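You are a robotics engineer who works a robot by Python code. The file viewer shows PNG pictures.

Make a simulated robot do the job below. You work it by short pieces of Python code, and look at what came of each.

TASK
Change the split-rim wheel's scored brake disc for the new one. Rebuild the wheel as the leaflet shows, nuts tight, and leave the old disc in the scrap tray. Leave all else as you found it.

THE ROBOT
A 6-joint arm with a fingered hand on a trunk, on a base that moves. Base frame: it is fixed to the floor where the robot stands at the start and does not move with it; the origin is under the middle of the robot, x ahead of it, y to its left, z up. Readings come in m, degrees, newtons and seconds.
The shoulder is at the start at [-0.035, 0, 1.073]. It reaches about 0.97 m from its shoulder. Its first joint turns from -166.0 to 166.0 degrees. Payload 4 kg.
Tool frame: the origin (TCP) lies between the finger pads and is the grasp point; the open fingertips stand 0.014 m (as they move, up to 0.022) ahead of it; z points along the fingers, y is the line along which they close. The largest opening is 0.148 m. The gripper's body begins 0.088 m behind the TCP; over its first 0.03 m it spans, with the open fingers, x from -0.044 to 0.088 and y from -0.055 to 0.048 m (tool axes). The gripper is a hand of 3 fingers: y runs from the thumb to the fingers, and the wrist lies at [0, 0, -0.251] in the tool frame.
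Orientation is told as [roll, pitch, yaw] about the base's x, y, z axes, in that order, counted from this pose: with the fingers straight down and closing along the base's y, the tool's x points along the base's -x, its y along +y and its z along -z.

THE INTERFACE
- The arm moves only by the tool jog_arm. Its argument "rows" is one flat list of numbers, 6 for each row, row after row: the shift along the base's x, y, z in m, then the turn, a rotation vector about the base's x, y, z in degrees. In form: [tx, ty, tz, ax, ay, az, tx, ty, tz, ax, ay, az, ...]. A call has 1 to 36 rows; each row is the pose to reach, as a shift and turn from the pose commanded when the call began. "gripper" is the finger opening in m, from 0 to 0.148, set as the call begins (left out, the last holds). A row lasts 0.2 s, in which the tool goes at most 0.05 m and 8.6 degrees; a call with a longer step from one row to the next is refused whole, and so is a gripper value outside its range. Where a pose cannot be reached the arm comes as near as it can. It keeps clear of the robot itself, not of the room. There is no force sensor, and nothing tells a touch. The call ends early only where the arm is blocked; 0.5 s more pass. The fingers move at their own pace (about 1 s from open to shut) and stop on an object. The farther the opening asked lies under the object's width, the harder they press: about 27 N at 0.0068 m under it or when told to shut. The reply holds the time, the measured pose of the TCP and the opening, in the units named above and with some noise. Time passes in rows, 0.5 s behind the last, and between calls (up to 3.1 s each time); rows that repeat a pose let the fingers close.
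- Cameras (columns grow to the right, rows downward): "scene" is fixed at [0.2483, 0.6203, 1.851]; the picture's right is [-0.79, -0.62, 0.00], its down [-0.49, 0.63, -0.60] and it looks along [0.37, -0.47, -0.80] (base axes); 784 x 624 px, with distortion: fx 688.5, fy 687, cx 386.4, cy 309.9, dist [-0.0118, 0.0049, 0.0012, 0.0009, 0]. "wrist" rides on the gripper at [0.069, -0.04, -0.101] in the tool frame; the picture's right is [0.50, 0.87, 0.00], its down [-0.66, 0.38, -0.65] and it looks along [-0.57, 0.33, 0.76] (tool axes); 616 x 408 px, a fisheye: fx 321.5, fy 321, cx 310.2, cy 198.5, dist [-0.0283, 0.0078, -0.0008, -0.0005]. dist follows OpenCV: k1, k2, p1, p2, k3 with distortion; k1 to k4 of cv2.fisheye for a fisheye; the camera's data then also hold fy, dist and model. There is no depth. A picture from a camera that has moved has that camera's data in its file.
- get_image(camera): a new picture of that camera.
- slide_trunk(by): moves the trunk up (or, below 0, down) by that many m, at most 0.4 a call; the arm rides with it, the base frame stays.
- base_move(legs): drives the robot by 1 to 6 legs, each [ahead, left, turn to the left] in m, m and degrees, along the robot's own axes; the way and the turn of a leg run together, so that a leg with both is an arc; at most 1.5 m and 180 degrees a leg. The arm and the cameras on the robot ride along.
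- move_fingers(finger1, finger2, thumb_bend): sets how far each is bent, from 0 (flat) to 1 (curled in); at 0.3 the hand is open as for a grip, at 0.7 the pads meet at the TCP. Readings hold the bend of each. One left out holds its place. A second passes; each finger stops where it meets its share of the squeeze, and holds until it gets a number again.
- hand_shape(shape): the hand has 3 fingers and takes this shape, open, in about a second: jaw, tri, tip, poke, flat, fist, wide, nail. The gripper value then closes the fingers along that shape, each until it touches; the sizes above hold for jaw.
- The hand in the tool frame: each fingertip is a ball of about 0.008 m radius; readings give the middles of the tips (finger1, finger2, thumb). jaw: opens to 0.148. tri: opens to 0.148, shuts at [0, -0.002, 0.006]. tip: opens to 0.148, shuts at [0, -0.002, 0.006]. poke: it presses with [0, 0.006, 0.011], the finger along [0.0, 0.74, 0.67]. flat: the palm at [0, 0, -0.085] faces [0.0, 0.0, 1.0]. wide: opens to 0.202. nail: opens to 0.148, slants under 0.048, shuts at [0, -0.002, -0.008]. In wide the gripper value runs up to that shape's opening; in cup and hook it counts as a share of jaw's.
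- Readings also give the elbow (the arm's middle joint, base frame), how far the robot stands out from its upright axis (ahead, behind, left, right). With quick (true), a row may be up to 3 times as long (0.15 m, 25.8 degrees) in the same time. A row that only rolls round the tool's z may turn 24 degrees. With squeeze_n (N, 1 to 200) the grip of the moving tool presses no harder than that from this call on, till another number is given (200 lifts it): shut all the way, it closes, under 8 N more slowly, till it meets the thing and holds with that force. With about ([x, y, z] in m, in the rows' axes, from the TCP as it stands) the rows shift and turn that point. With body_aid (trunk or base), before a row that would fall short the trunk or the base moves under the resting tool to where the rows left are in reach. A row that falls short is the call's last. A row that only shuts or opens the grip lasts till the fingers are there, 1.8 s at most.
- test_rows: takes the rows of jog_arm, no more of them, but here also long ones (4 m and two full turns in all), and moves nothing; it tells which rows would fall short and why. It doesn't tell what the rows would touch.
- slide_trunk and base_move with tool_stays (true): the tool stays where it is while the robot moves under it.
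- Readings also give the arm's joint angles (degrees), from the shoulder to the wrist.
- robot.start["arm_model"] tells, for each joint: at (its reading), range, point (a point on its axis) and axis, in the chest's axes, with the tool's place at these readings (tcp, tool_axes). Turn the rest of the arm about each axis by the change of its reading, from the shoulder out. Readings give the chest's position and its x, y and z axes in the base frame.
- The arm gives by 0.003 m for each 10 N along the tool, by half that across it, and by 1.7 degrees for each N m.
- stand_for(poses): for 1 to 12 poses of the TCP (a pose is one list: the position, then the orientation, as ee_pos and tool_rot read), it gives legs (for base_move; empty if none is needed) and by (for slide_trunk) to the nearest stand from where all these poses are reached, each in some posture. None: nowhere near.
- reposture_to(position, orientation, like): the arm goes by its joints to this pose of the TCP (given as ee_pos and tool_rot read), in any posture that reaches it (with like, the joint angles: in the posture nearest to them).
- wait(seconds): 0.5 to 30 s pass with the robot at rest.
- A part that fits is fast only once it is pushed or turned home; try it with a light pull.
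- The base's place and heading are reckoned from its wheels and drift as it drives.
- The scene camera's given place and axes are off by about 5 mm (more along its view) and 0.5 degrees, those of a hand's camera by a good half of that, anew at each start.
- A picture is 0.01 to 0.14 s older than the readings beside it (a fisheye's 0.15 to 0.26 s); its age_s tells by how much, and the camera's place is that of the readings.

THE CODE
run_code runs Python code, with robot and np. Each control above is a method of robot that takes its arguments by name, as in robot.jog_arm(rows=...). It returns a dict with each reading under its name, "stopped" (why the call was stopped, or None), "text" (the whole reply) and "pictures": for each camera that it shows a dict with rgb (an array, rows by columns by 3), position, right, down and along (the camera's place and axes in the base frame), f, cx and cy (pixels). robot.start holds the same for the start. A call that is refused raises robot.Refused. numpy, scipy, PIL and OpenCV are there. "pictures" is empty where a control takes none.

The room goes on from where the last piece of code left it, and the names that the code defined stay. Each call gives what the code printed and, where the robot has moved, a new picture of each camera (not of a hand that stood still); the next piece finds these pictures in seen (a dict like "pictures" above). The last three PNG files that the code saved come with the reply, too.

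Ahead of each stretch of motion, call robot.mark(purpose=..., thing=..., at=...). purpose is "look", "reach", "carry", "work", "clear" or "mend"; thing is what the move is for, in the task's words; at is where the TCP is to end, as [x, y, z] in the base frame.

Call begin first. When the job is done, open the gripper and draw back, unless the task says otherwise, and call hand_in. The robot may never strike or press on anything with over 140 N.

Request:
begin()

```text
The code runs in /workdir/runs/start0.
time_s: 0.0
ee_pos: [0.3243, -0.1215, 1.1078]
tool_rot: [0.1, 0.1, 0.0]
gripper_width: 0.1482
shape: jaw
bend: [0.3, 0.3, 0.3]
fingertips: [[0.0715, 0.0405, 0.006], [-0.0714, 0.0413, 0.006], [0.0, -0.0821, 0.0061]]
joint angles: [21.7, -8.5, 0.0, 110.2, 3.8, 69.3, -112.8]
elbow: [0.0095, 0.0074, 1.446]
trunk travel left (down, up): [-0.225, 0.092]
robot x, y, heading: [0.0019, -0.0014, -0.1]
stands out: [0.406, 0.302, 0.343, 0.26]
chest position: [-0.0643, 0.0002, 1.0779]
chest axes: [[0.9857, 0.0, -0.1686], [0.0, 1.0, 0.0], [0.1686, 0.0, 0.9857]]
at 0 s; pictures: scene, wrist
```

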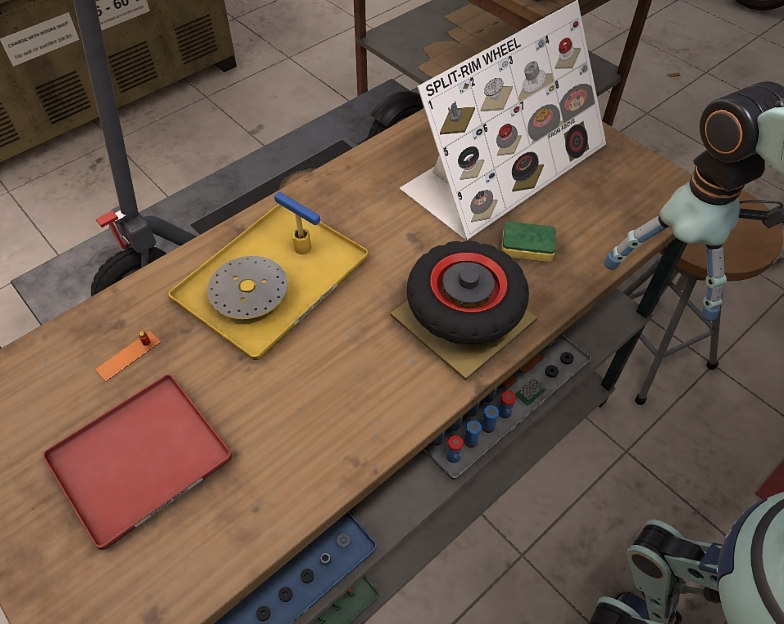

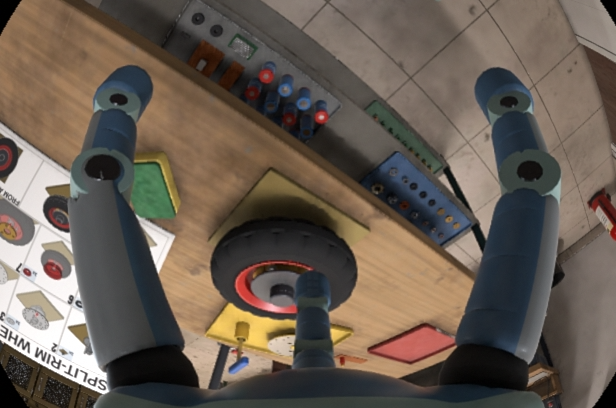

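```python
from PIL import Image
import cv2, json
print(robot.start.keys())
print(robot.start['text'])
print(robot.start['arm_model'])
p=robot.start['pictures']['scene']
print({k:v for k,v in p.items() if k!='rgb'})
print({k:v for k,v in robot.start['pictures']['wrist'].items() if k!='rgb'})
def crop(rgb,box,s,name):
    im=Image.fromarray(rgb).crop(box)
    im=im.resize((int(im.width*s),int(im.height*s)),Image.BICUBIC)
    im.save(name)
ims=[robot.get_image(camera='scene') for i in range(8)]
print(ims[0].keys())
A=np.mean([i['pictures']['scene']['rgb'].astype(float) for i in ims],0).astype(np.uint8)
crop(A,(400,0,620,240),5,'leaf.png')
crop(A,(380,210,570,390),6,'wheel.png')
crop(A,(160,180,380,370),5,'tray.png')
```

```text
dict_keys(['stopped', 'text', 'time_s', 'ee_pos', 'tool_rot', 'gripper_width', 'shape', 'bend', 'fingertips', 'joint angles', 'elbow', 'trunk travel left (down, up)', 'robot x, y, heading', 'stands out', 'chest position', 'chest axes', 'pictures', 'arm_model'])
time_s: 0.0
ee_pos: [0.3243, -0.1215, 1.1078]
tool_rot: [0.1, 0.1, 0.0]
gripper_width: 0.1482
shape: jaw
bend: [0.3, 0.3, 0.3]
fingertips: [[0.0715, 0.0405, 0.006], [-0.0714, 0.0413, 0.006], [0.0, -0.0821, 0.0061]]
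joint angles: [21.7, -8.5, 0.0, 110.2, 3.8, 69.3, -112.8]
elbow: [0.0095, 0.0074, 1.446]
trunk travel left (down, up): [-0.225, 0.092]
robot x, y, heading: [0.0019, -0.0014, -0.1]
stands out: [0.406, 0.302, 0.343, 0.26]
chest position: [-0.0643, 0.0002, 1.0779]
chest axes: [[0.9857, 0.0, -0.1686], [0.0, 1.0, 0.0], [0.1686, 0.0, 0.9857]]
{'at': [21.74, -8.55, 0.0, 110.21, 3.82, 69.34, -112.81], 'range': [[-164.0, 164.0], [-84.0, 118.0], [0.0, 0.0], [2.0, 147.0], [-164.0, 164.0], [-115.0, 115.0], [-172.0, 172.0]], 'point': [[0.03, 0.0, -0.1675], [0.03, 0.0, 0.0], [0.0145, 0.0062, 0.1111], [0.0132, 0.0067, 0.3759], [0.121, -0.0363, 0.3908], [0.3348, -0.1216, 0.3433], [0.3466, -0.1216, 0.2743]], 'axis': [[0.0, 0.0, -1.0], [0.3705, 0.9289, 0.0], [0.0, 0.0, 0.0], [0.3705, 0.9289, 0.0], [0.9097, -0.3628, -0.2022], [0.3821, 0.9218, 0.0653], [0.1688, -0.0002, -0.9857]], 'slides': [False, False, False, False, False, False, False], 'tcp': [0.3771, -0.1216, 0.0962], 'tool_axes': [[-0.9857, 0.0, -0.1688], [0.0001, 1.0, -0.0001], [0.1688, -0.0002, -0.9857]]}
{'position': array([0.2483, 0.6203, 1.851 ]), 'right': array([-0.7868, -0.6172,  0.    ]), 'down': array([-0.4935,  0.6292, -0.6004]), 'along': array([ 0.3705, -0.4724, -0.7997]), 'f': 688.5, 'cx': 386.4, 'cy': 309.9, 'fy': 687.0, 'dist': array([-0.0118,  0.0049,  0.0012,  0.0009,  0.    ]), 'model': 'radial', 'age_s': 0.037}
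{'position': array([ 0.2553, -0.1606,  1.2104]), 'right': array([-5.00e-01,  8.66e-01, -2.00e-04]), 'down': array([0.6561, 0.379 , 0.6527]), 'along': array([ 0.5654,  0.3262, -0.7576]), 'f': 321.5, 'cx': 310.2, 'cy': 198.5, 'fy': 321.0, 'dist': array([-0.0283,  0.0078, -0.0008, -0.0005]), 'model': 'fisheye', 'age_s': 0.242}
dict_keys(['stopped', 'text', 'taken', 'pictures'])
at 0 s; pictures: leaf.png, wheel.png, tray.png
```

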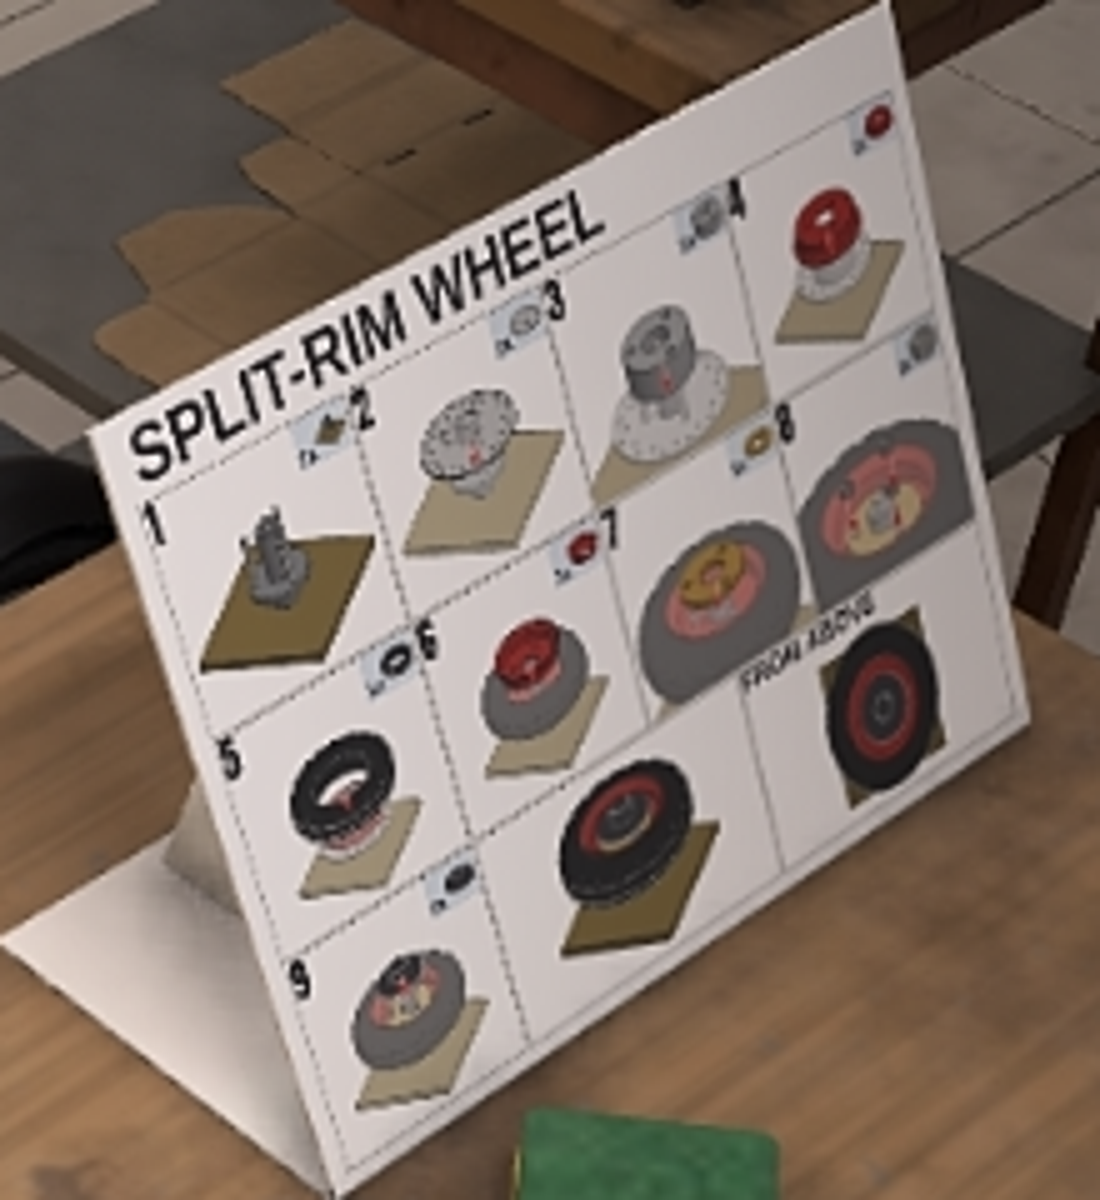

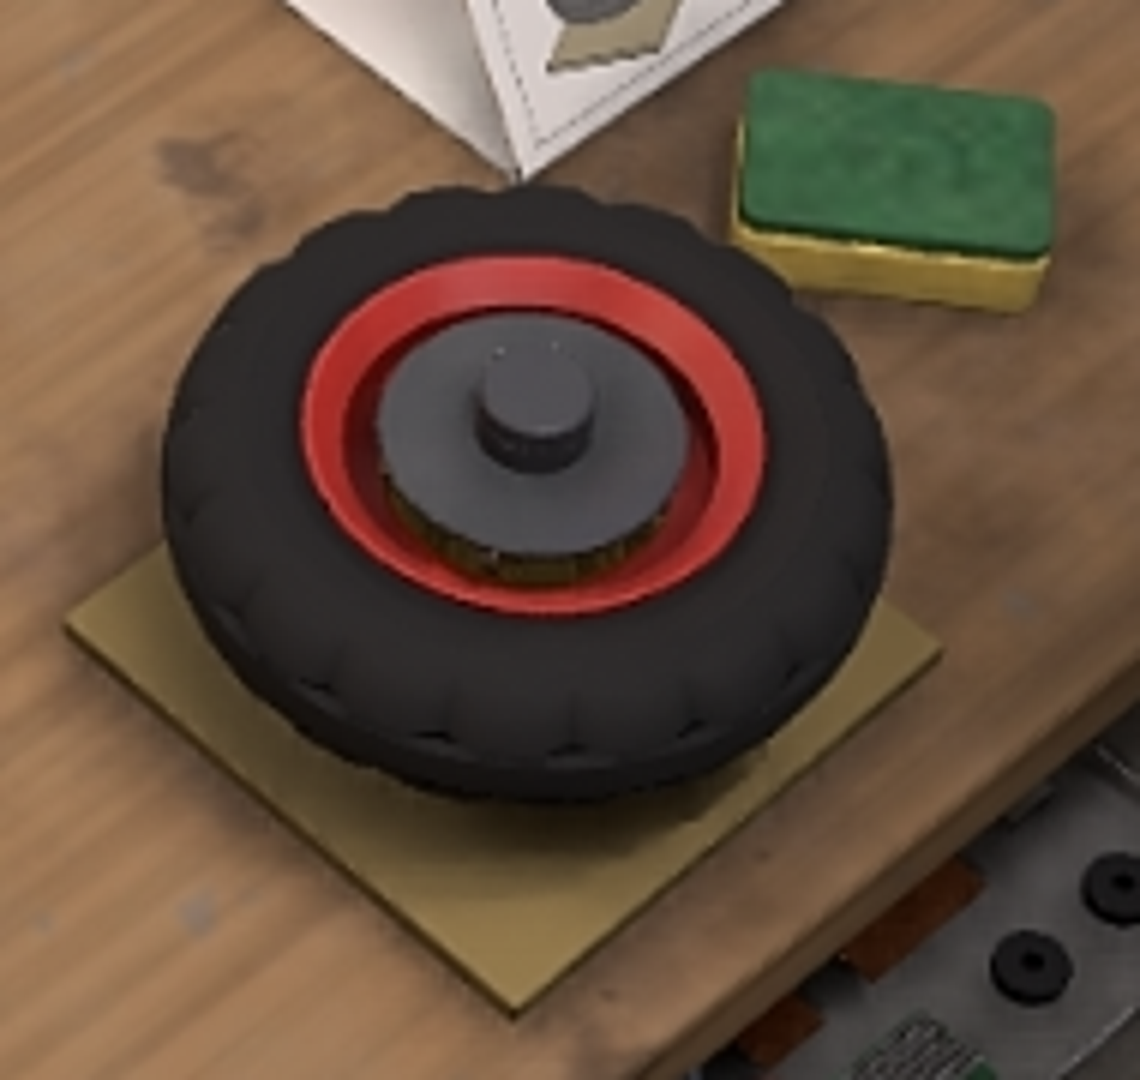

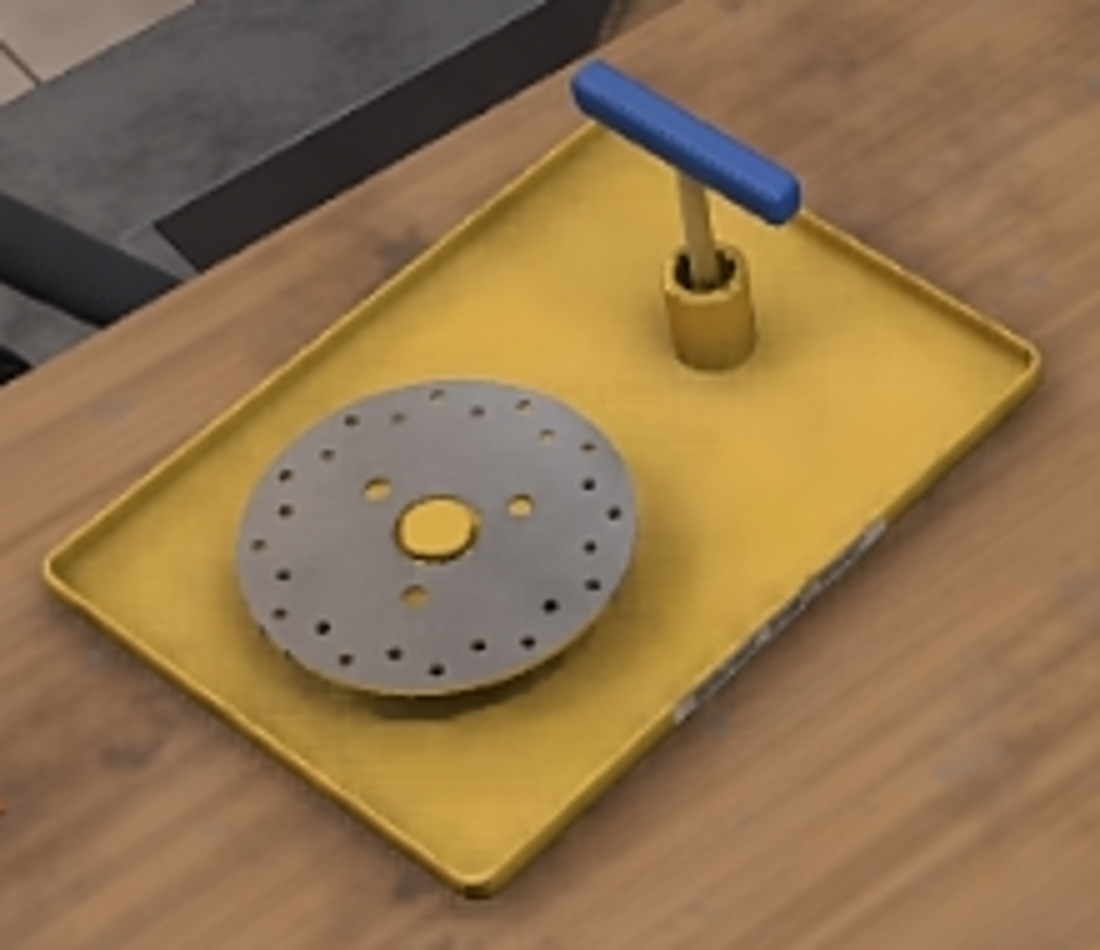

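```python
src=np.float32([[418,86],[577.3,0],[606,144],[467,239]])
dst=np.float32([[0,0],[1500,0],[1500,1100],[0,1100]])
ims=[robot.get_image(camera='scene') for i in range(16)]
A=np.mean([i['pictures']['scene']['rgb'].astype(float) for i in ims],0).astype(np.uint8)
A0=A.copy()
H=cv2.getPerspectiveTransform(src,dst)
Image.fromarray(cv2.warpPerspective(A,H,(1500,1100),flags=cv2.INTER_LANCZOS4)).save('leaf.png')
ims=[robot.get_image(camera='wrist') for i in range(8)]
W=np.mean([i['pictures']['wrist']['rgb'].astype(float) for i in ims],0).astype(np.uint8)
W0=W.copy(); w0=ims[0]['pictures']['wrist']
crop(W,(0,0,616,408),2.5,'w.png')
crop(A,(0,310,280,570),4,'red.png')
```

```text
at 0 s; pictures: leaf.png, w.png, red.png
```

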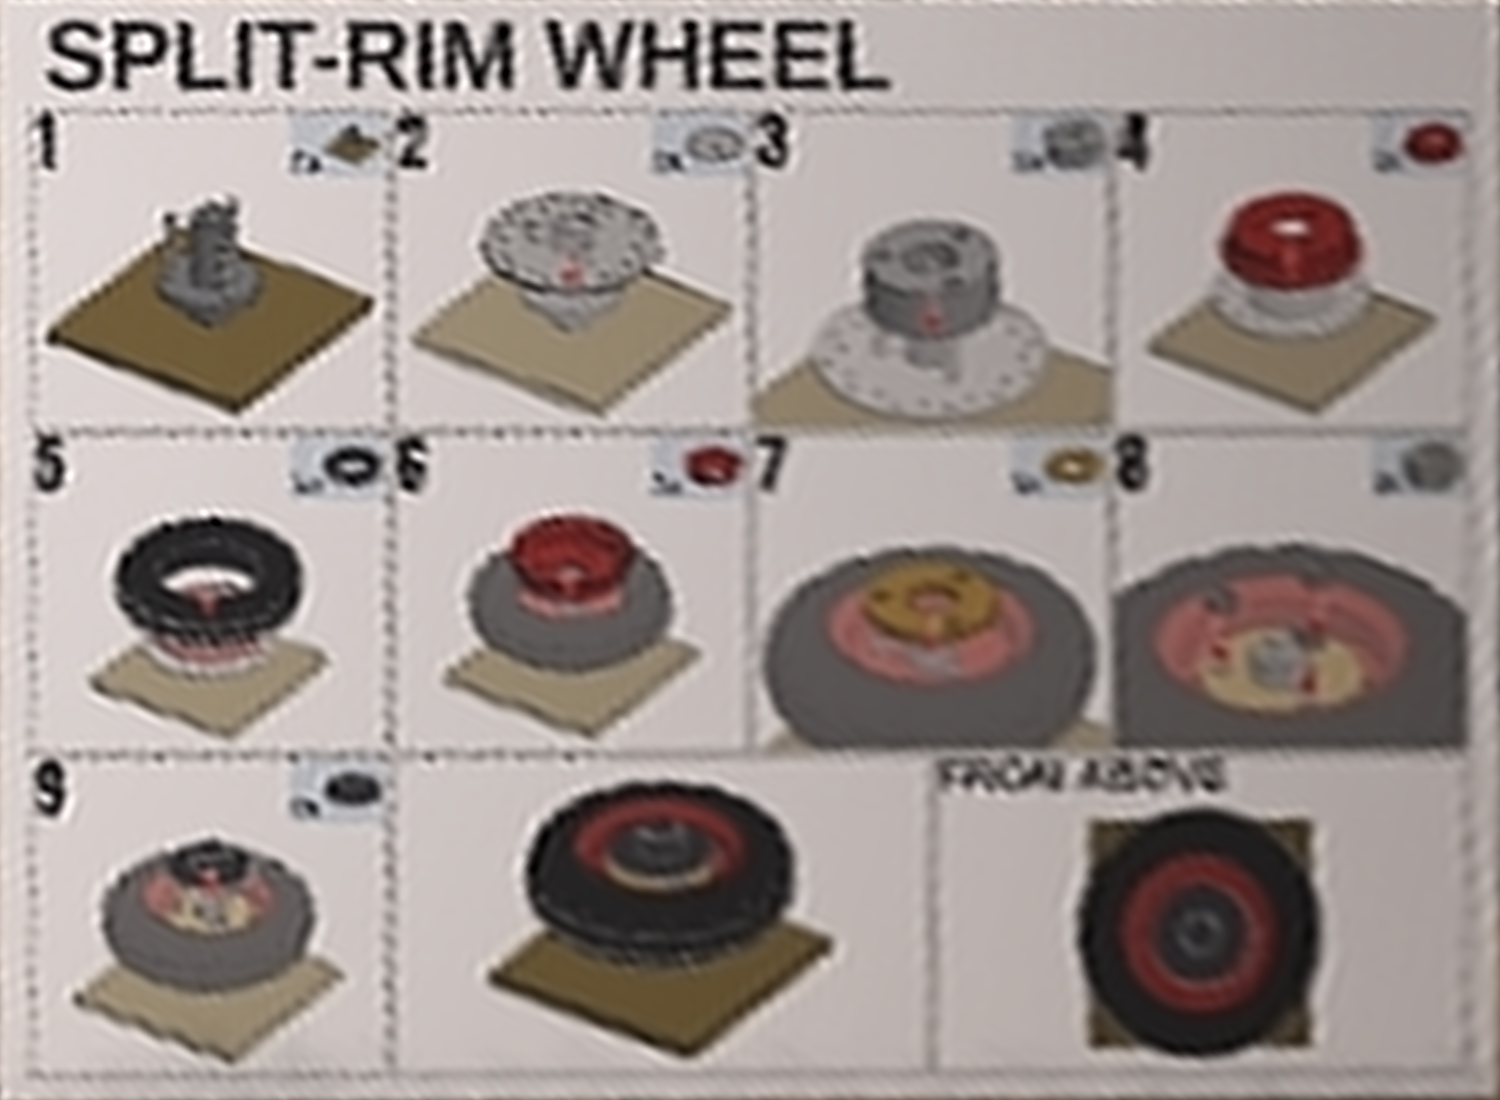

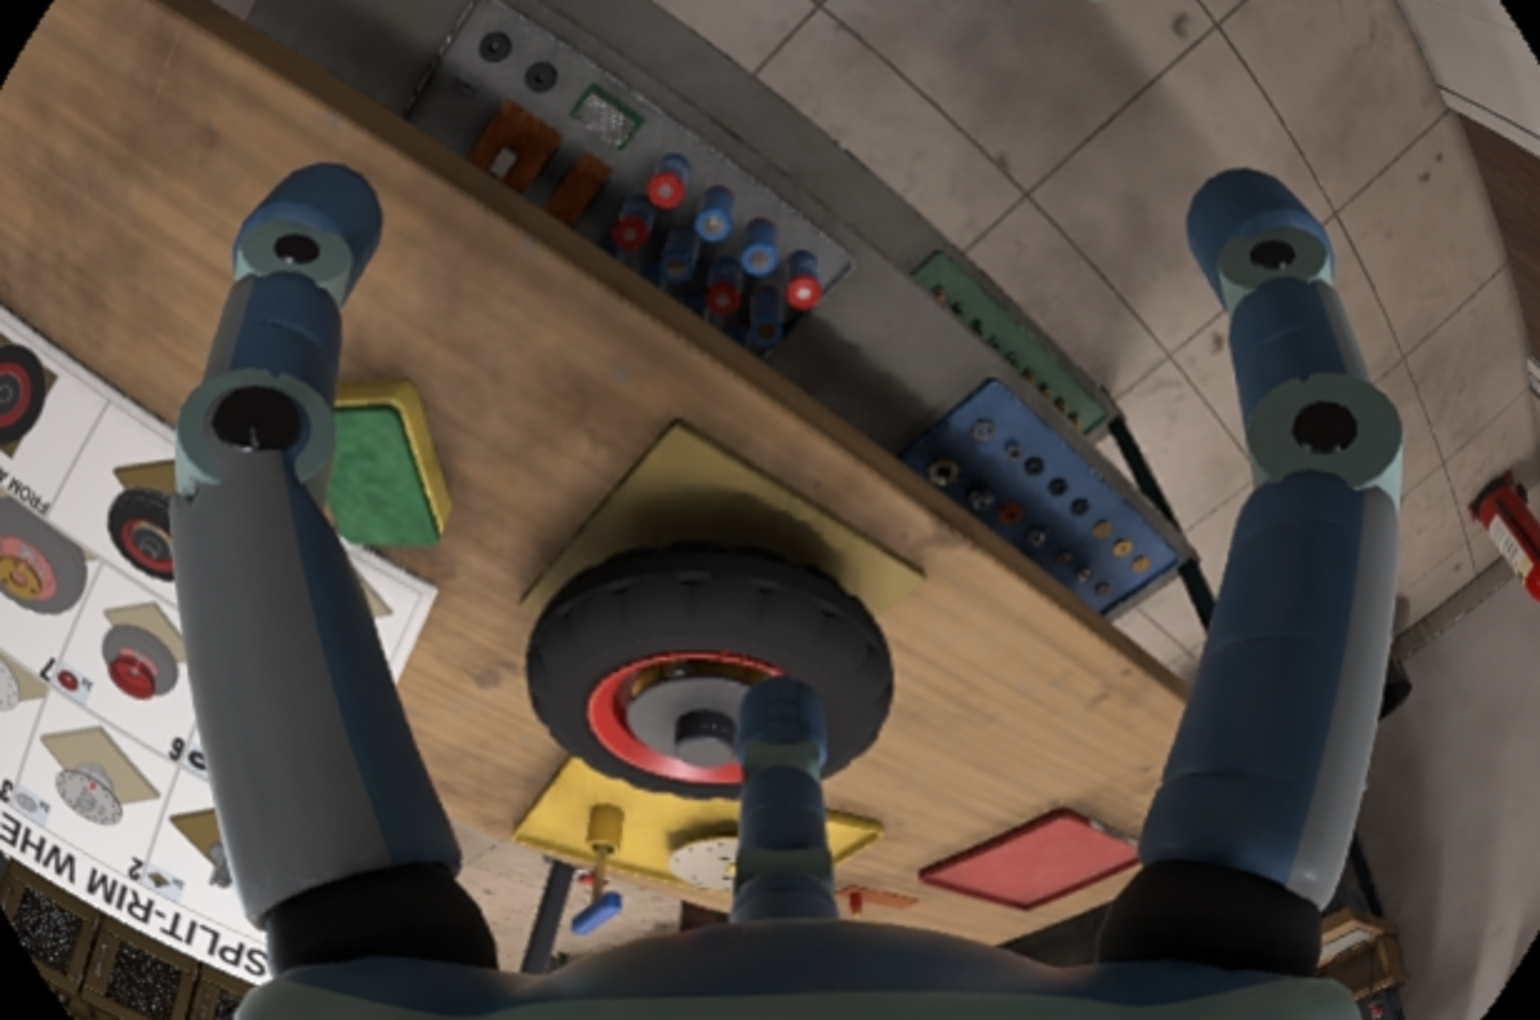

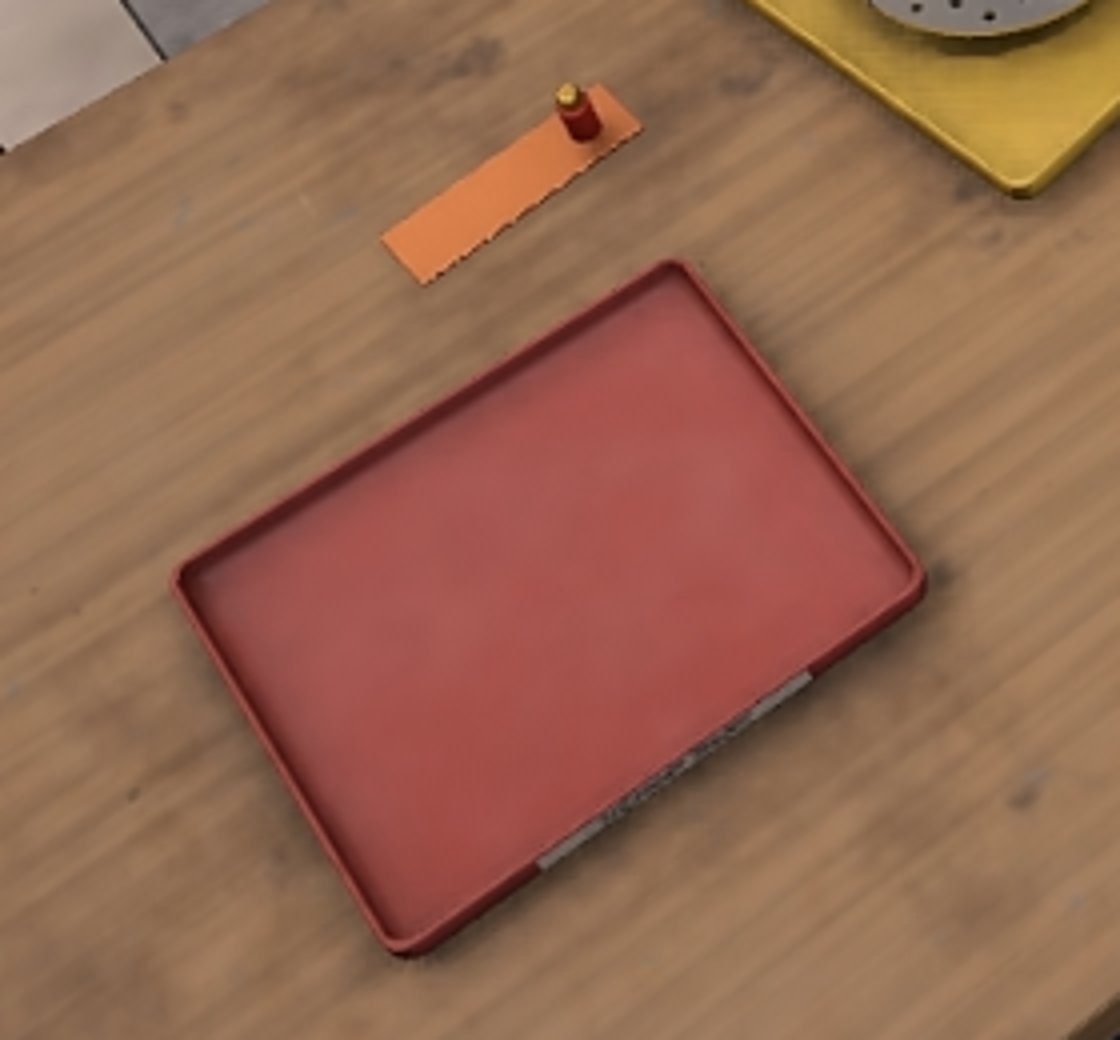

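```python
from scipy.spatial.transform import Rotation as Rot
from scipy.optimize import least_squares
np.set_printoptions(precision=4,suppress=True,linewidth=160)
def camR(c):
    M=np.array([c['right'],c['down'],c['along']],float)
    u,s,vt=np.linalg.svd(M); return u@vt
def Kof(c): return np.array([[c['f'],0,c['cx']],[0,c['fy'],c['cy']],[0,0,1.]])
def proj(c,P):
    P=np.atleast_2d(np.array(P,float)); X=(P-np.array(c['position']))@camR(c).T
    d=np.array(c['dist'],float)
    if c['model']=='fisheye':
        r=np.hypot(X[:,0],X[:,1])+1e-12; th=np.arctan2(r,X[:,2])
        td=th*(1+d[0]*th**2+d[1]*th**4+d[2]*th**6+d[3]*th**8)
        return np.c_[c['cx']+c['f']*td*X[:,0]/r, c['cy']+c['fy']*td*X[:,1]/r]
    x=X[:,0]/X[:,2]; y=X[:,1]/X[:,2]; r2=x*x+y*y
    k=1+d[0]*r2+d[1]*r2*r2+d[4]*r2**3
    xd=x*k+2*d[2]*x*y+d[3]*(r2+2*x*x); yd=y*k+d[2]*(r2+2*y*y)+2*d[3]*x*y
    return np.c_[c['cx']+c['f']*xd,c['cy']+c['fy']*yd]
def ray(c,uv):
    uv=np.atleast_2d(np.array(uv,float)); d=np.array(c['dist'],float)
    if c['model']=='fisheye':
        x=(uv[:,0]-c['cx'])/c['f']; y=(uv[:,1]-c['cy'])/c['fy']; td=np.hypot(x,y)+1e-12; th=td.copy()
        for i in range(20): th=td/(1+d[0]*th**2+d[1]*th**4+d[2]*th**6+d[3]*th**8)
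        X=np.c_[np.sin(th)*x/td,np.sin(th)*y/td,np.cos(th)]
    else:
        n=cv2.undistortPoints(uv.reshape(-1,1,2),Kof(c),d).reshape(-1,2)
        X=np.c_[n,np.ones(len(n))]; X/=np.linalg.norm(X,axis=1)[:,None]
    return X@camR(c)
def onz(c,uv,z):
    r=ray(c,uv); o=np.array(c['position']); t=(z-o[2])/r[:,2]; return o+r*t[:,None]
def tri(obs):
    Am=np.zeros((3,3)); b=np.zeros(3)
    for c,uv in obs:
        r=ray(c,uv)[0]; M=np.eye(3)-np.outer(r,r); Am+=M; b+=M@np.array(c['position'])
    P=np.linalg.solve(Am,b)
    return P,[np.round(proj(c,P)[0]-uv,1) for c,uv in obs]
S=robot.start['pictures']['scene']
def fc(xy,box,s): return np.array([box[0]+(xy[0]+.5)/s-.5, box[1]+(xy[1]+.5)/s-.5])
wb=(380,210); tb=(160,180); rb=(0,310)
pairs={
'plate near right':(fc((943,650),wb,6),fc((678,422),(0,0),2.5)),
'plate near left':(fc((513,1010),wb,6),fc((924,575),(0,0),2.5)),
'knob':(fc((538,388),wb,6),fc((706,745),(0,0),2.5)),
'leaf corner':(fc((522,180),wb,6),fc((437,590),(0,0),2.5)),
'ytray far right':(fc((640,110),tb,5),fc((515,835),(0,0),2.5)),
'ytray near left':(fc((475,885),tb,5),fc((882,828),(0,0),2.5)),
'red far right':(fc((675,262),rb,4),fc((920,877),(0,0),2.5)),
'red near right':(fc((922,580),rb,4),fc((1066,810),(0,0),2.5)),
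'red far left':(fc((175,580),rb,4),fc((1027,908),(0,0),2.5)),
'wrench handle':(fc((687,140),tb,5),fc((596,913),(0,0),2.5)),
'holder top':(fc((706,270),tb,5),fc((604,842),(0,0),2.5)),
}
for k,(a,b) in pairs.items(): print(k,*tri([(S,a),(w0,b)]))
```

```text
plate near right [ 0.4756 -0.0901  0.8939] [array([0.4, 0.9]), array([-1.1,  1. ])]
plate near left [0.5062 0.083  0.8889] [array([0.5, 0.9]), array([-0.8,  0.8])]
knob [ 0.5791 -0.0183  0.9987] [array([0.5, 2.5]), array([-2.4,  2.1])]
leaf corner [ 0.6762 -0.1714  0.8875] [array([0.1, 1.3]), array([-1.2,  0.9])]
ytray far right [ 1.0045 -0.0291  0.8953] [array([-0. ,  2.7]), array([-1.6,  1.2])]
ytray near left [0.8036 0.2658 0.8871] [array([0.6, 2.3]), array([-1.2,  1.2])]
red far right [0.8883 0.379  0.8885] [array([0.6, 2.3]), array([-1.1,  1. ])]
red near right [0.7064 0.4151 0.8871] [array([1.3, 3.2]), array([-1.6,  1.5])]
red far left [0.9313 0.5895 0.8878] [array([0.6, 1.8]), array([-0.7,  0.6])]
wrench handle [0.9075 0.0349 0.9883] [array([-0. ,  2.7]), array([-1.6,  1.3])]
holder top [0.9082 0.0339 0.9186] [array([0.2, 3.3]), array([-2. ,  1.6])]
at 0 s; pictures: none, as the robot has not moved
```

```python
def topview(c,rgb,z,xr,yr,res,name=None,grid=0.05):
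    xs=np.arange(xr[1],xr[0],-res); ys=np.arange(yr[1],yr[0],-res)
    Y,X=np.meshgrid(ys,xs); P=np.c_[X.ravel(),Y.ravel(),np.full(X.size,z)]
    uv=proj(c,P).astype(np.float32)
    im=cv2.remap(rgb,uv[:,0].reshape(X.shape),uv[:,1].reshape(X.shape),cv2.INTER_CUBIC)
    im=np.ascontiguousarray(im)
    if grid:
        for x in np.arange(np.ceil(xr[0]/grid)*grid,xr[1],grid):
            r=int(round((xr[1]-x)/res)); cv2.putText(im,'%.3f'%x,(2,r-2),0,0.4,(255,255,0),1)
            for y in np.arange(np.ceil(yr[0]/grid)*grid,yr[1],grid):
                cc=int(round((yr[1]-y)/res)); cv2.drawMarker(im,(cc,r),(0,255,255),0,5,1)
        for y in np.arange(np.ceil(yr[0]/grid)*grid,yr[1],grid):
            cc=int(round((yr[1]-y)/res)); cv2.putText(im,'%.2f'%y,(cc-14,12),0,0.4,(255,255,0),1)
    if name: Image.fromarray(im).save(name)
    return im
topview(S,A0,0.88,(0.35,1.15),(-0.6,0.85),0.001,'top.png');
def circfit(c,pts,z):
    P=onz(c,pts,z)[:,:2]
    Am=np.c_[2*P,np.ones(len(P))]; s=np.linalg.lstsq(Am,(P**2).sum(1),rcond=None)[0]
    r=np.sqrt(s[2]+s[0]**2+s[1]**2); return s[:2],r,np.std(np.linalg.norm(P-s[:2],axis=1))
def F(pts,box,s): return np.array([fc(p,box,s) for p in pts])
rimtop=F([(302,420),(530,254),(767,440),(550,616),(370,300),(700,310),(380,560),(710,555)],wb,6)
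capc=F([(378,428),(530,314),(690,435),(535,555),(420,350),(650,355),(425,517),(645,520)],wb,6)
knob=F([(484,388),(538,342),(592,388),(538,433)],wb,6)
for z in (0.96,0.97,0.98,0.99,1.0): print(z,circfit(S,rimtop,z),circfit(S,capc,z),circfit(S,knob,z))
print(onz(S,F([(66,624),(513,1010),(943,650)],wb,6),0.888))
disc=F([(236,550),(460,378),(637,520),(420,693),(300,430),(580,420),(570,640),(290,655)],tb,5)
for z in (0.89,0.9,0.91): print(circfit(S,disc,z), onz(S,F([(376,489),(520,506),(414,595),(436,528)],tb,5),z))
print(onz(S,F([(590,80),(782,203)],tb,5),0.988))
```

```text
0.96 (array([ 0.5906, -0.039 ]), np.float64(0.06480855957994089), np.float64(0.0008851704753770482)) (array([ 0.5898, -0.0376]), np.float64(0.04335329796505546), np.float64(0.0007710743975749283)) (array([ 0.598 , -0.0516]), np.float64(0.015952149289411577), np.float64(0.0007737806105944715))
0.97 (array([ 0.5868, -0.0316]), np.float64(0.06408119078555612), np.float64(0.0008752359021405027)) (array([ 0.586 , -0.0303]), np.float64(0.04286672896432547), np.float64(0.0007624203639321367)) (array([ 0.5941, -0.0441]), np.float64(0.015773112821516843), np.float64(0.0007650962041905683))
0.98 (array([ 0.583 , -0.0242]), np.float64(0.06335382199116577), np.float64(0.0008653013289039281)) (array([ 0.5822, -0.0229]), np.float64(0.04238015996359839), np.float64(0.0007537663302893192)) (array([ 0.5902, -0.0366]), np.float64(0.01559407635361918), np.float64(0.0007564117977865613))
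0.99 (array([ 0.5791, -0.0168]), np.float64(0.06262645319678048), np.float64(0.0008553667556673546)) (array([ 0.5783, -0.0155]), np.float64(0.041893590962865046), np.float64(0.0007451122966464811)) (array([ 0.5863, -0.029 ]), np.float64(0.015415039885722785), np.float64(0.0007477273913825851))
1.0 (array([ 0.5753, -0.0094]), np.float64(0.06189908440239272), np.float64(0.000845432182430829)) (array([ 0.5745, -0.0081]), np.float64(0.0414070219621356), np.float64(0.0007364582630036636)) (array([ 0.5823, -0.0215]), np.float64(0.01523600341784243), np.float64(0.0007390429849785725))
[[ 0.6838  0.0532  0.888 ]
 [ 0.5081  0.0815  0.888 ]
 [ 0.4787 -0.0958  0.888 ]]
(array([0.9246, 0.1644]), np.float64(0.07199369131201751), np.float64(0.0010104066132187114)) [[0.9554 0.164  0.89  ]
 [0.9086 0.1375 0.89  ]
 [0.9096 0.1901 0.89  ]
 [0.9252 0.1635 0.89  ]]
(array([0.9175, 0.1691]), np.float64(0.0712445373961763), np.float64(0.0009998924965359032)) [[0.948  0.1688 0.9   ]
 [0.9017 0.1426 0.9   ]
 [0.9027 0.1945 0.9   ]
 [0.9182 0.1683 0.9   ]]
(array([0.9105, 0.1739]), np.float64(0.07049538348034172), np.float64(0.000989378379853083)) [[0.9406 0.1735 0.91  ]
 [0.8949 0.1476 0.91  ]
 [0.8958 0.199  0.91  ]
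 [0.9111 0.173  0.91  ]]
[[0.9604 0.0287 0.988 ]
 [0.8653 0.0322 0.988 ]]
at 0 s; pictures: top.png
```

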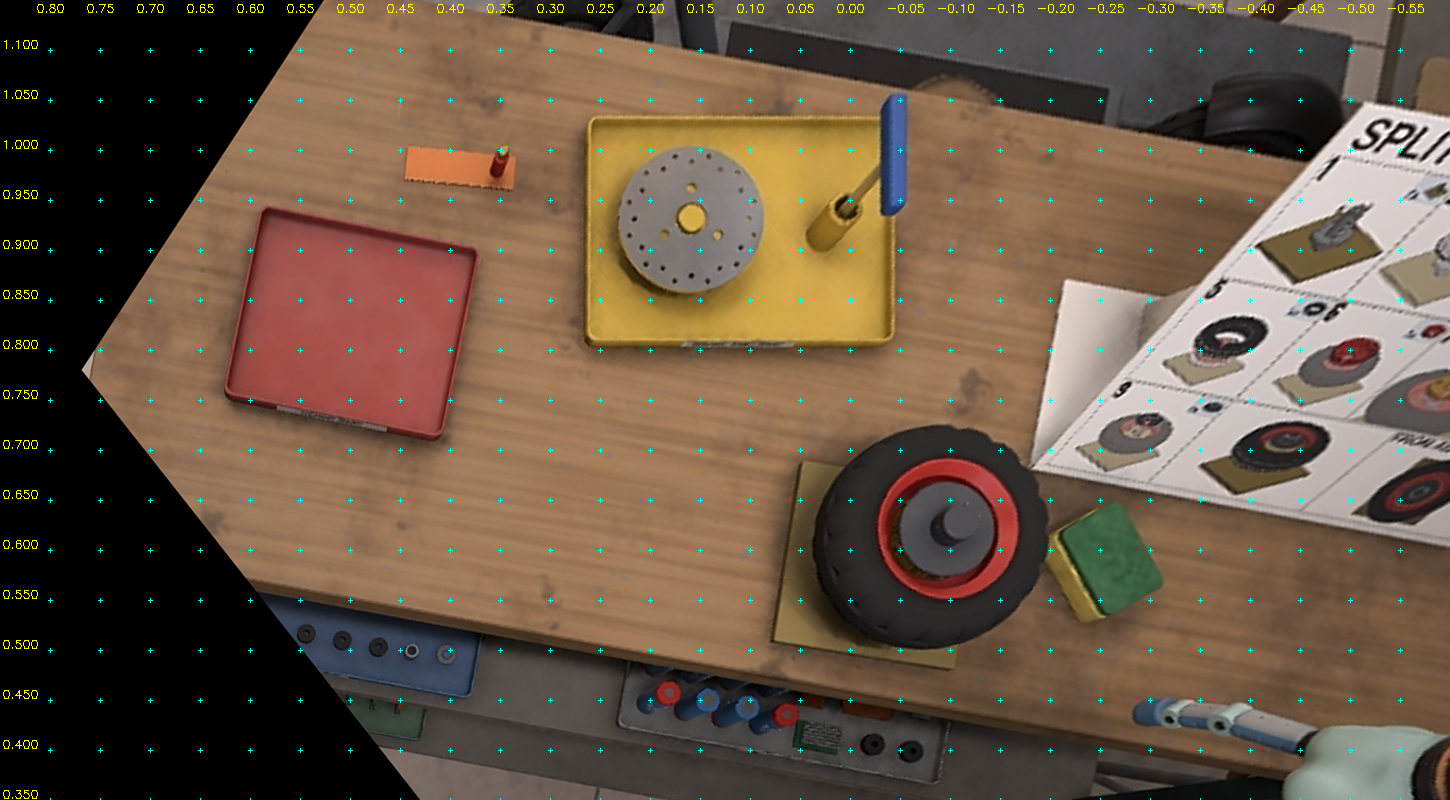

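```python
def P6(p,yaw=0): return list(map(float,p))+[0,0,float(yaw)]
sets={
'wheel+wrench+disc':[P6((0.58,-0.02,0.92)),P6((0.58,-0.02,1.15)),P6((0.908,0.034,0.98)),P6((0.908,0.034,1.08)),P6((0.915,0.17,0.90)),P6((0.915,0.17,0.98))],
}
sets['all']=sets['wheel+wrench+disc']+[P6((0.80,0.48,0.89)),P6((0.80,0.48,0.96))]
sets['wheel']=sets['wheel+wrench+disc'][:2]
for k,v in sets.items():
    try: print(k,robot.stand_for(poses=v)['text'])
    except Exception as e: print(k,e)
e=np.array(robot.start['ee_pos'])
for p in [(0.58,-0.02,1.0),(0.58,-0.02,1.15),(0.65,0,1.0),(0.7,0,1.0),(0.75,0,1.0),(0.908,0.034,0.98)]:
    print(p,robot.test_rows(rows=list(np.array(p)-e)+[0,0,0])['text'])
```

```text
wheel+wrench+disc legs: None
by: None
all legs: None
by: None
wheel legs: [[0.15, 0.0, 0.0]]
by: 0.0
(0.58, -0.02, 1.0) every row is in reach
fingertips at the last pose, as now bent (base frame): [[0.508, 0.021, 0.995], [0.65, 0.021, 0.995], [0.579, -0.102, 0.995]]
(0.58, -0.02, 1.15) every row is in reach
fingertips at the last pose, as now bent (base frame): [[0.508, 0.021, 1.145], [0.65, 0.021, 1.145], [0.579, -0.102, 1.145]]
(0.65, 0, 1.0) every row is in reach
fingertips at the last pose, as now bent (base frame): [[0.578, 0.041, 0.995], [0.72, 0.041, 0.995], [0.649, -0.082, 0.995]]
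(0.7, 0, 1.0) would fall short: row 1 (row 1: the arm is stretched; short by 0.038 m and 0.0 degrees; no clear posture reaches the last pose from here; it does with the base 0.1 m ahead and 0.0 to the left; it does with the tool turned by [21.0, -21.0, 0.0] degrees about the base axes; with body_aid the robot looks for a place from which the rows are in reach)
fingertips at the last pose, as now bent (base frame): [[0.628, 0.041, 0.995], [0.77, 0.041, 0.995], [0.699, -0.082, 0.995]]
(0.75, 0, 1.0) would fall short: row 1 (row 1: the arm is stretched; short by 0.095 m and 0.0 degrees; no clear posture reaches the last pose from here; it does with the base 0.2 m ahead and 0.0 to the left; with body_aid the robot looks for a place from which the rows are in reach)
fingertips at the last pose, as now bent (base frame): [[0.678, 0.041, 0.995], [0.82, 0.041, 0.995], [0.749, -0.082, 0.995]]
(0.908, 0.034, 0.98) would fall short: row 1 (row 1: the arm is stretched; short by 0.265 m and 0.0 degrees; no clear posture reaches the last pose from here; it does with the base 0.3 m ahead and 0.0 to the left; with body_aid the robot looks for a place from which the rows are in reach)
fingertips at the last pose, as now bent (base frame): [[0.836, 0.075, 0.975], [0.978, 0.075, 0.975], [0.907, -0.048, 0.975]]
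at 0 s; pictures: scene, wrist
```

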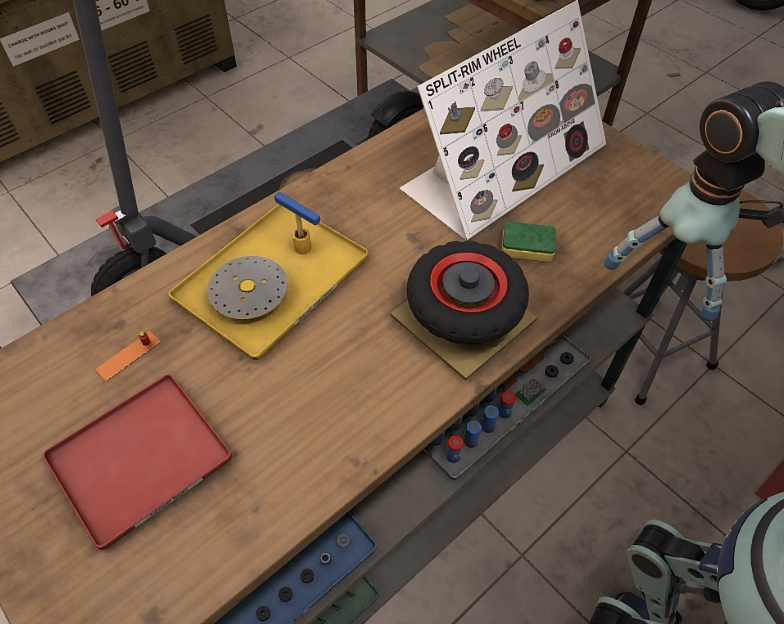

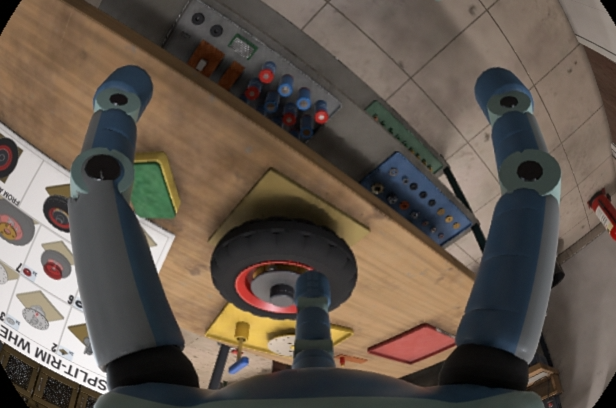

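```python
for nm,v in {'wrench':[P6((0.908,0.034,0.98))],'wrench up':[P6((0.908,0.034,0.98)),P6((0.908,0.034,1.06))],'disc':[P6((0.915,0.17,0.90))],'scrap':[P6((0.80,0.48,0.89))],
 'wrench+wheel':[P6((0.908,0.034,0.98)),P6((0.58,-0.02,1.05))],'disc+wheel':[P6((0.915,0.17,0.90)),P6((0.58,-0.02,0.92))],
 'wrench tilt':[[0.908,0.034,0.98,0,-30,0]],'wrench90':[P6((0.908,0.034,0.98),90)],'wrench-90':[P6((0.908,0.034,0.98),-90)],
 'x.75':[P6((0.75,0.0,0.98))],'x.8':[P6((0.8,0.0,0.98))],'x.85':[P6((0.85,0.0,0.98))],'x1':[P6((1.0,0.0,0.98))],'x1.2':[P6((1.2,0.0,0.98))],'low':[P6((0.3,0.0,0.5))]}.items():
    print(nm,robot.stand_for(poses=v)['text'].replace('\n',' '))
# shelf points
pairs={'grey tray corner':((592,347),fc((485,0),(0,0),2.5)),'grey tray corner2':((455,478),fc((853,263),(0,0),2.5)),
'blue tray':((377,549),fc((990,380),(0,0),2.5)),'green':((379,595),fc((938,252),(0,0),2.5))}
for k,(a,b) in pairs.items(): print(k,*tri([(S,a),(w0,b)]))
print(onz(S,[(620,610),(600,600),(640,540),(605,405),(640,403)],0.0))
print(onz(S,[(620,610),(600,600),(640,540)],0.2))
crop(A0,(484,324,784,624),4,'base.png')
```

```text
wrench legs: None by: None
wrench up legs: None by: None
disc legs: None by: None
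scrap legs: [[0.3, 0.675, 0.0]] by: 0.0
wrench+wheel legs: None by: None
disc+wheel legs: None by: None
wrench tilt legs: [[0.225, 0.225, 0.0]] by: 0.0
wrench90 legs: None by: None
wrench-90 legs: None by: None
x.75 legs: [[0.225, 0.225, 0.0]] by: 0.0
x.8 legs: [[0.225, 0.225, 0.0]] by: 0.0
x.85 legs: [[0.225, 0.225, 0.0], [0.0, 0.0, 90.0]] by: 0.0
x1 legs: None by: None
x1.2 legs: None by: None
low legs: [] by: 0.0
grey tray corner [ 0.4111 -0.3464  0.5558] [array([2.1, 2.3]), array([-2.1,  2.6])]
grey tray corner2 [0.4984 0.0682 0.4764] [array([-0.4, -0.4]), array([ 0.3, -0.3])]
blue tray [0.5395 0.2825 0.4628] [array([-0.9, -1.1]), array([ 0.7, -0.7])]
green [0.5381 0.2808 0.1097] [array([-0.2, -0.2]), array([ 0.1, -0.1])]
[[ 0.0525 -0.0888  0.    ]
 [ 0.1038 -0.0793  0.    ]
 [ 0.0915 -0.2842  0.    ]
 [ 0.3582 -0.5987  0.    ]
 [ 0.2773 -0.671   0.    ]]
[[ 0.0737 -0.0122  0.2   ]
 [ 0.1195 -0.0037  0.2   ]
 [ 0.1084 -0.1865  0.2   ]]
at 0 s; pictures: scene, wrist, base.png
```

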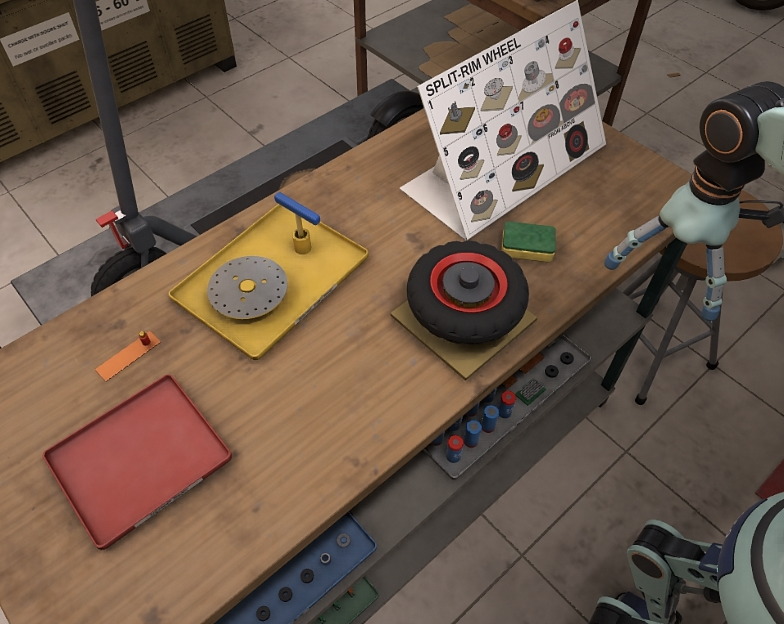

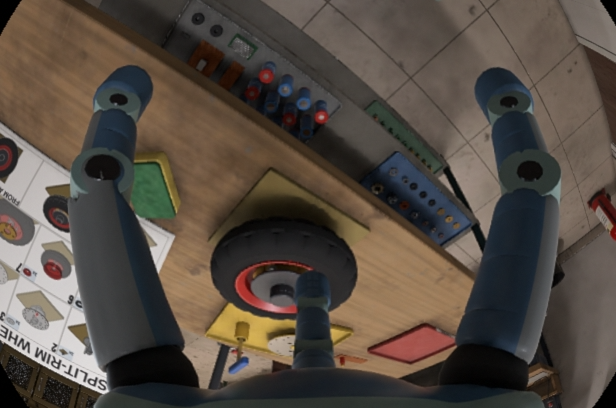

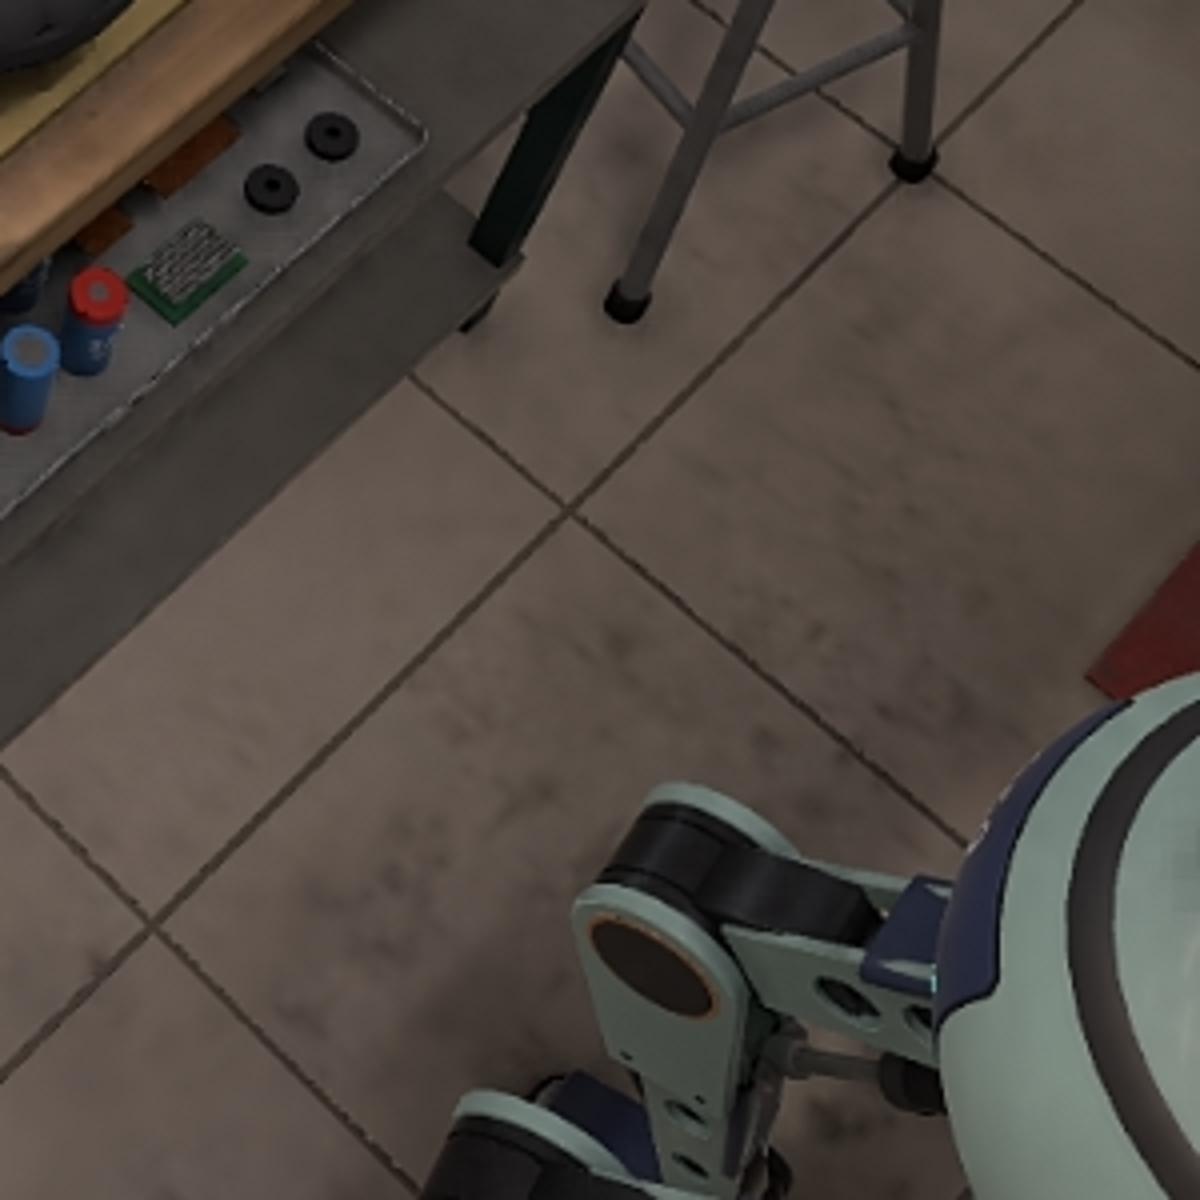

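```python
bb=(484,324)
for z in (0.3,0.35,0.4,0.45,0.5,0.55):
    print(z,onz(S,F([(500,1092),(625,885),(690,785),(655,968),(573,910)],bb,4),z)[:,:2].round(3).tolist())
for z in (0.6,0.7,0.8,0.9,1.0):
    print(z,onz(S,F([(938,1000),(1000,800),(960,1190),(1100,710)],bb,4),z)[:,:2].round(3).tolist())
im=A0.copy()
for r_,z,col in ((0.15,0,(255,0,0)),(0.26,0,(0,255,0)),(0.15,0.8,(0,0,255))):
    a=np.linspace(0,2*np.pi,100); uv=proj(S,np.c_[r_*np.cos(a),r_*np.sin(a),a*0+z])
    for u in uv: cv2.circle(im,tuple(np.int32(u)),1,col,-1)
crop(im,(484,324,784,624),3,'base.png')
for x in (0.64,0.65,0.66,0.67,0.68,0.69):
  for z in (1.03,):
    print(x,z,robot.test_rows(rows=list(np.array((x,0,z))-e)+[0,0,0])['text'].split('\n')[0][:330])
# bench edge and shelf edge
ed=onz(S,[(300,545),(400,465),(500,385),(600,303)],0.88); print(ed)
crop(A0,(200,300,660,624),3,'edge.png')
```

```text
0.3 [[0.116, 0.016], [0.112, -0.127], [0.108, -0.203], [0.079, -0.095], [0.129, -0.097]]
0.35 [[0.12, 0.036], [0.117, -0.103], [0.113, -0.177], [0.084, -0.072], [0.133, -0.073]]
0.4 [[0.124, 0.055], [0.121, -0.079], [0.117, -0.15], [0.09, -0.049], [0.137, -0.05]]
0.45 [[0.129, 0.075], [0.125, -0.055], [0.122, -0.123], [0.095, -0.026], [0.14, -0.027]]
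0.5 [[0.133, 0.094], [0.13, -0.031], [0.126, -0.097], [0.101, -0.003], [0.144, -0.004]]
0.55 [[0.137, 0.114], [0.134, -0.007], [0.131, -0.07], [0.106, 0.02], [0.148, 0.019]]
0.6 [[0.007, -0.021], [0.02, -0.126], [-0.031, 0.049], [-0.001, -0.197]]
0.7 [[0.026, 0.03], [0.038, -0.066], [-0.009, 0.094], [0.019, -0.131]]
0.8 [[0.046, 0.081], [0.056, -0.006], [0.014, 0.14], [0.039, -0.066]]
0.9 [[0.065, 0.133], [0.074, 0.053], [0.036, 0.186], [0.059, -0.001]]
1.0 [[0.084, 0.184], [0.093, 0.113], [0.058, 0.231], [0.079, 0.065]]
0.64 1.03 every row is in reach
0.65 1.03 every row is in reach
0.66 1.03 every row is in reach
0.67 1.03 would fall short: row 1 (row 1: the arm is stretched; short by 0.013 m and 0.0 degrees; the last pose is in reach with the trunk moved by 0.05 m; with body_aid the robot looks for a place from which the rows are in reach)
0.68 1.03 would fall short: row 1 (row 1: the arm is stretched; short by 0.024 m and 0.0 degrees; the last pose is in reach with the trunk moved by 0.05 m; with body_aid the robot looks for a place from which the rows are in reach)
0.69 1.03 would fall short: row 1 (row 1: the arm is stretched; short by 0.035 m and 0.0 degrees; no clear posture reaches the last pose from here; it does with the base 0.1 m ahead and 0.0 to the left; it does with the tool turned by [21.0, -21.0, 0.0] degrees about the base axes; with body_aid the robot looks for a place from which the 
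[[ 0.5386  0.447   0.88  ]
 [ 0.5013  0.2646  0.88  ]
 [ 0.458   0.0531  0.88  ]
 [ 0.4091 -0.1999  0.88  ]]
at 0 s; pictures: scene, wrist, base.png, edge.png
```

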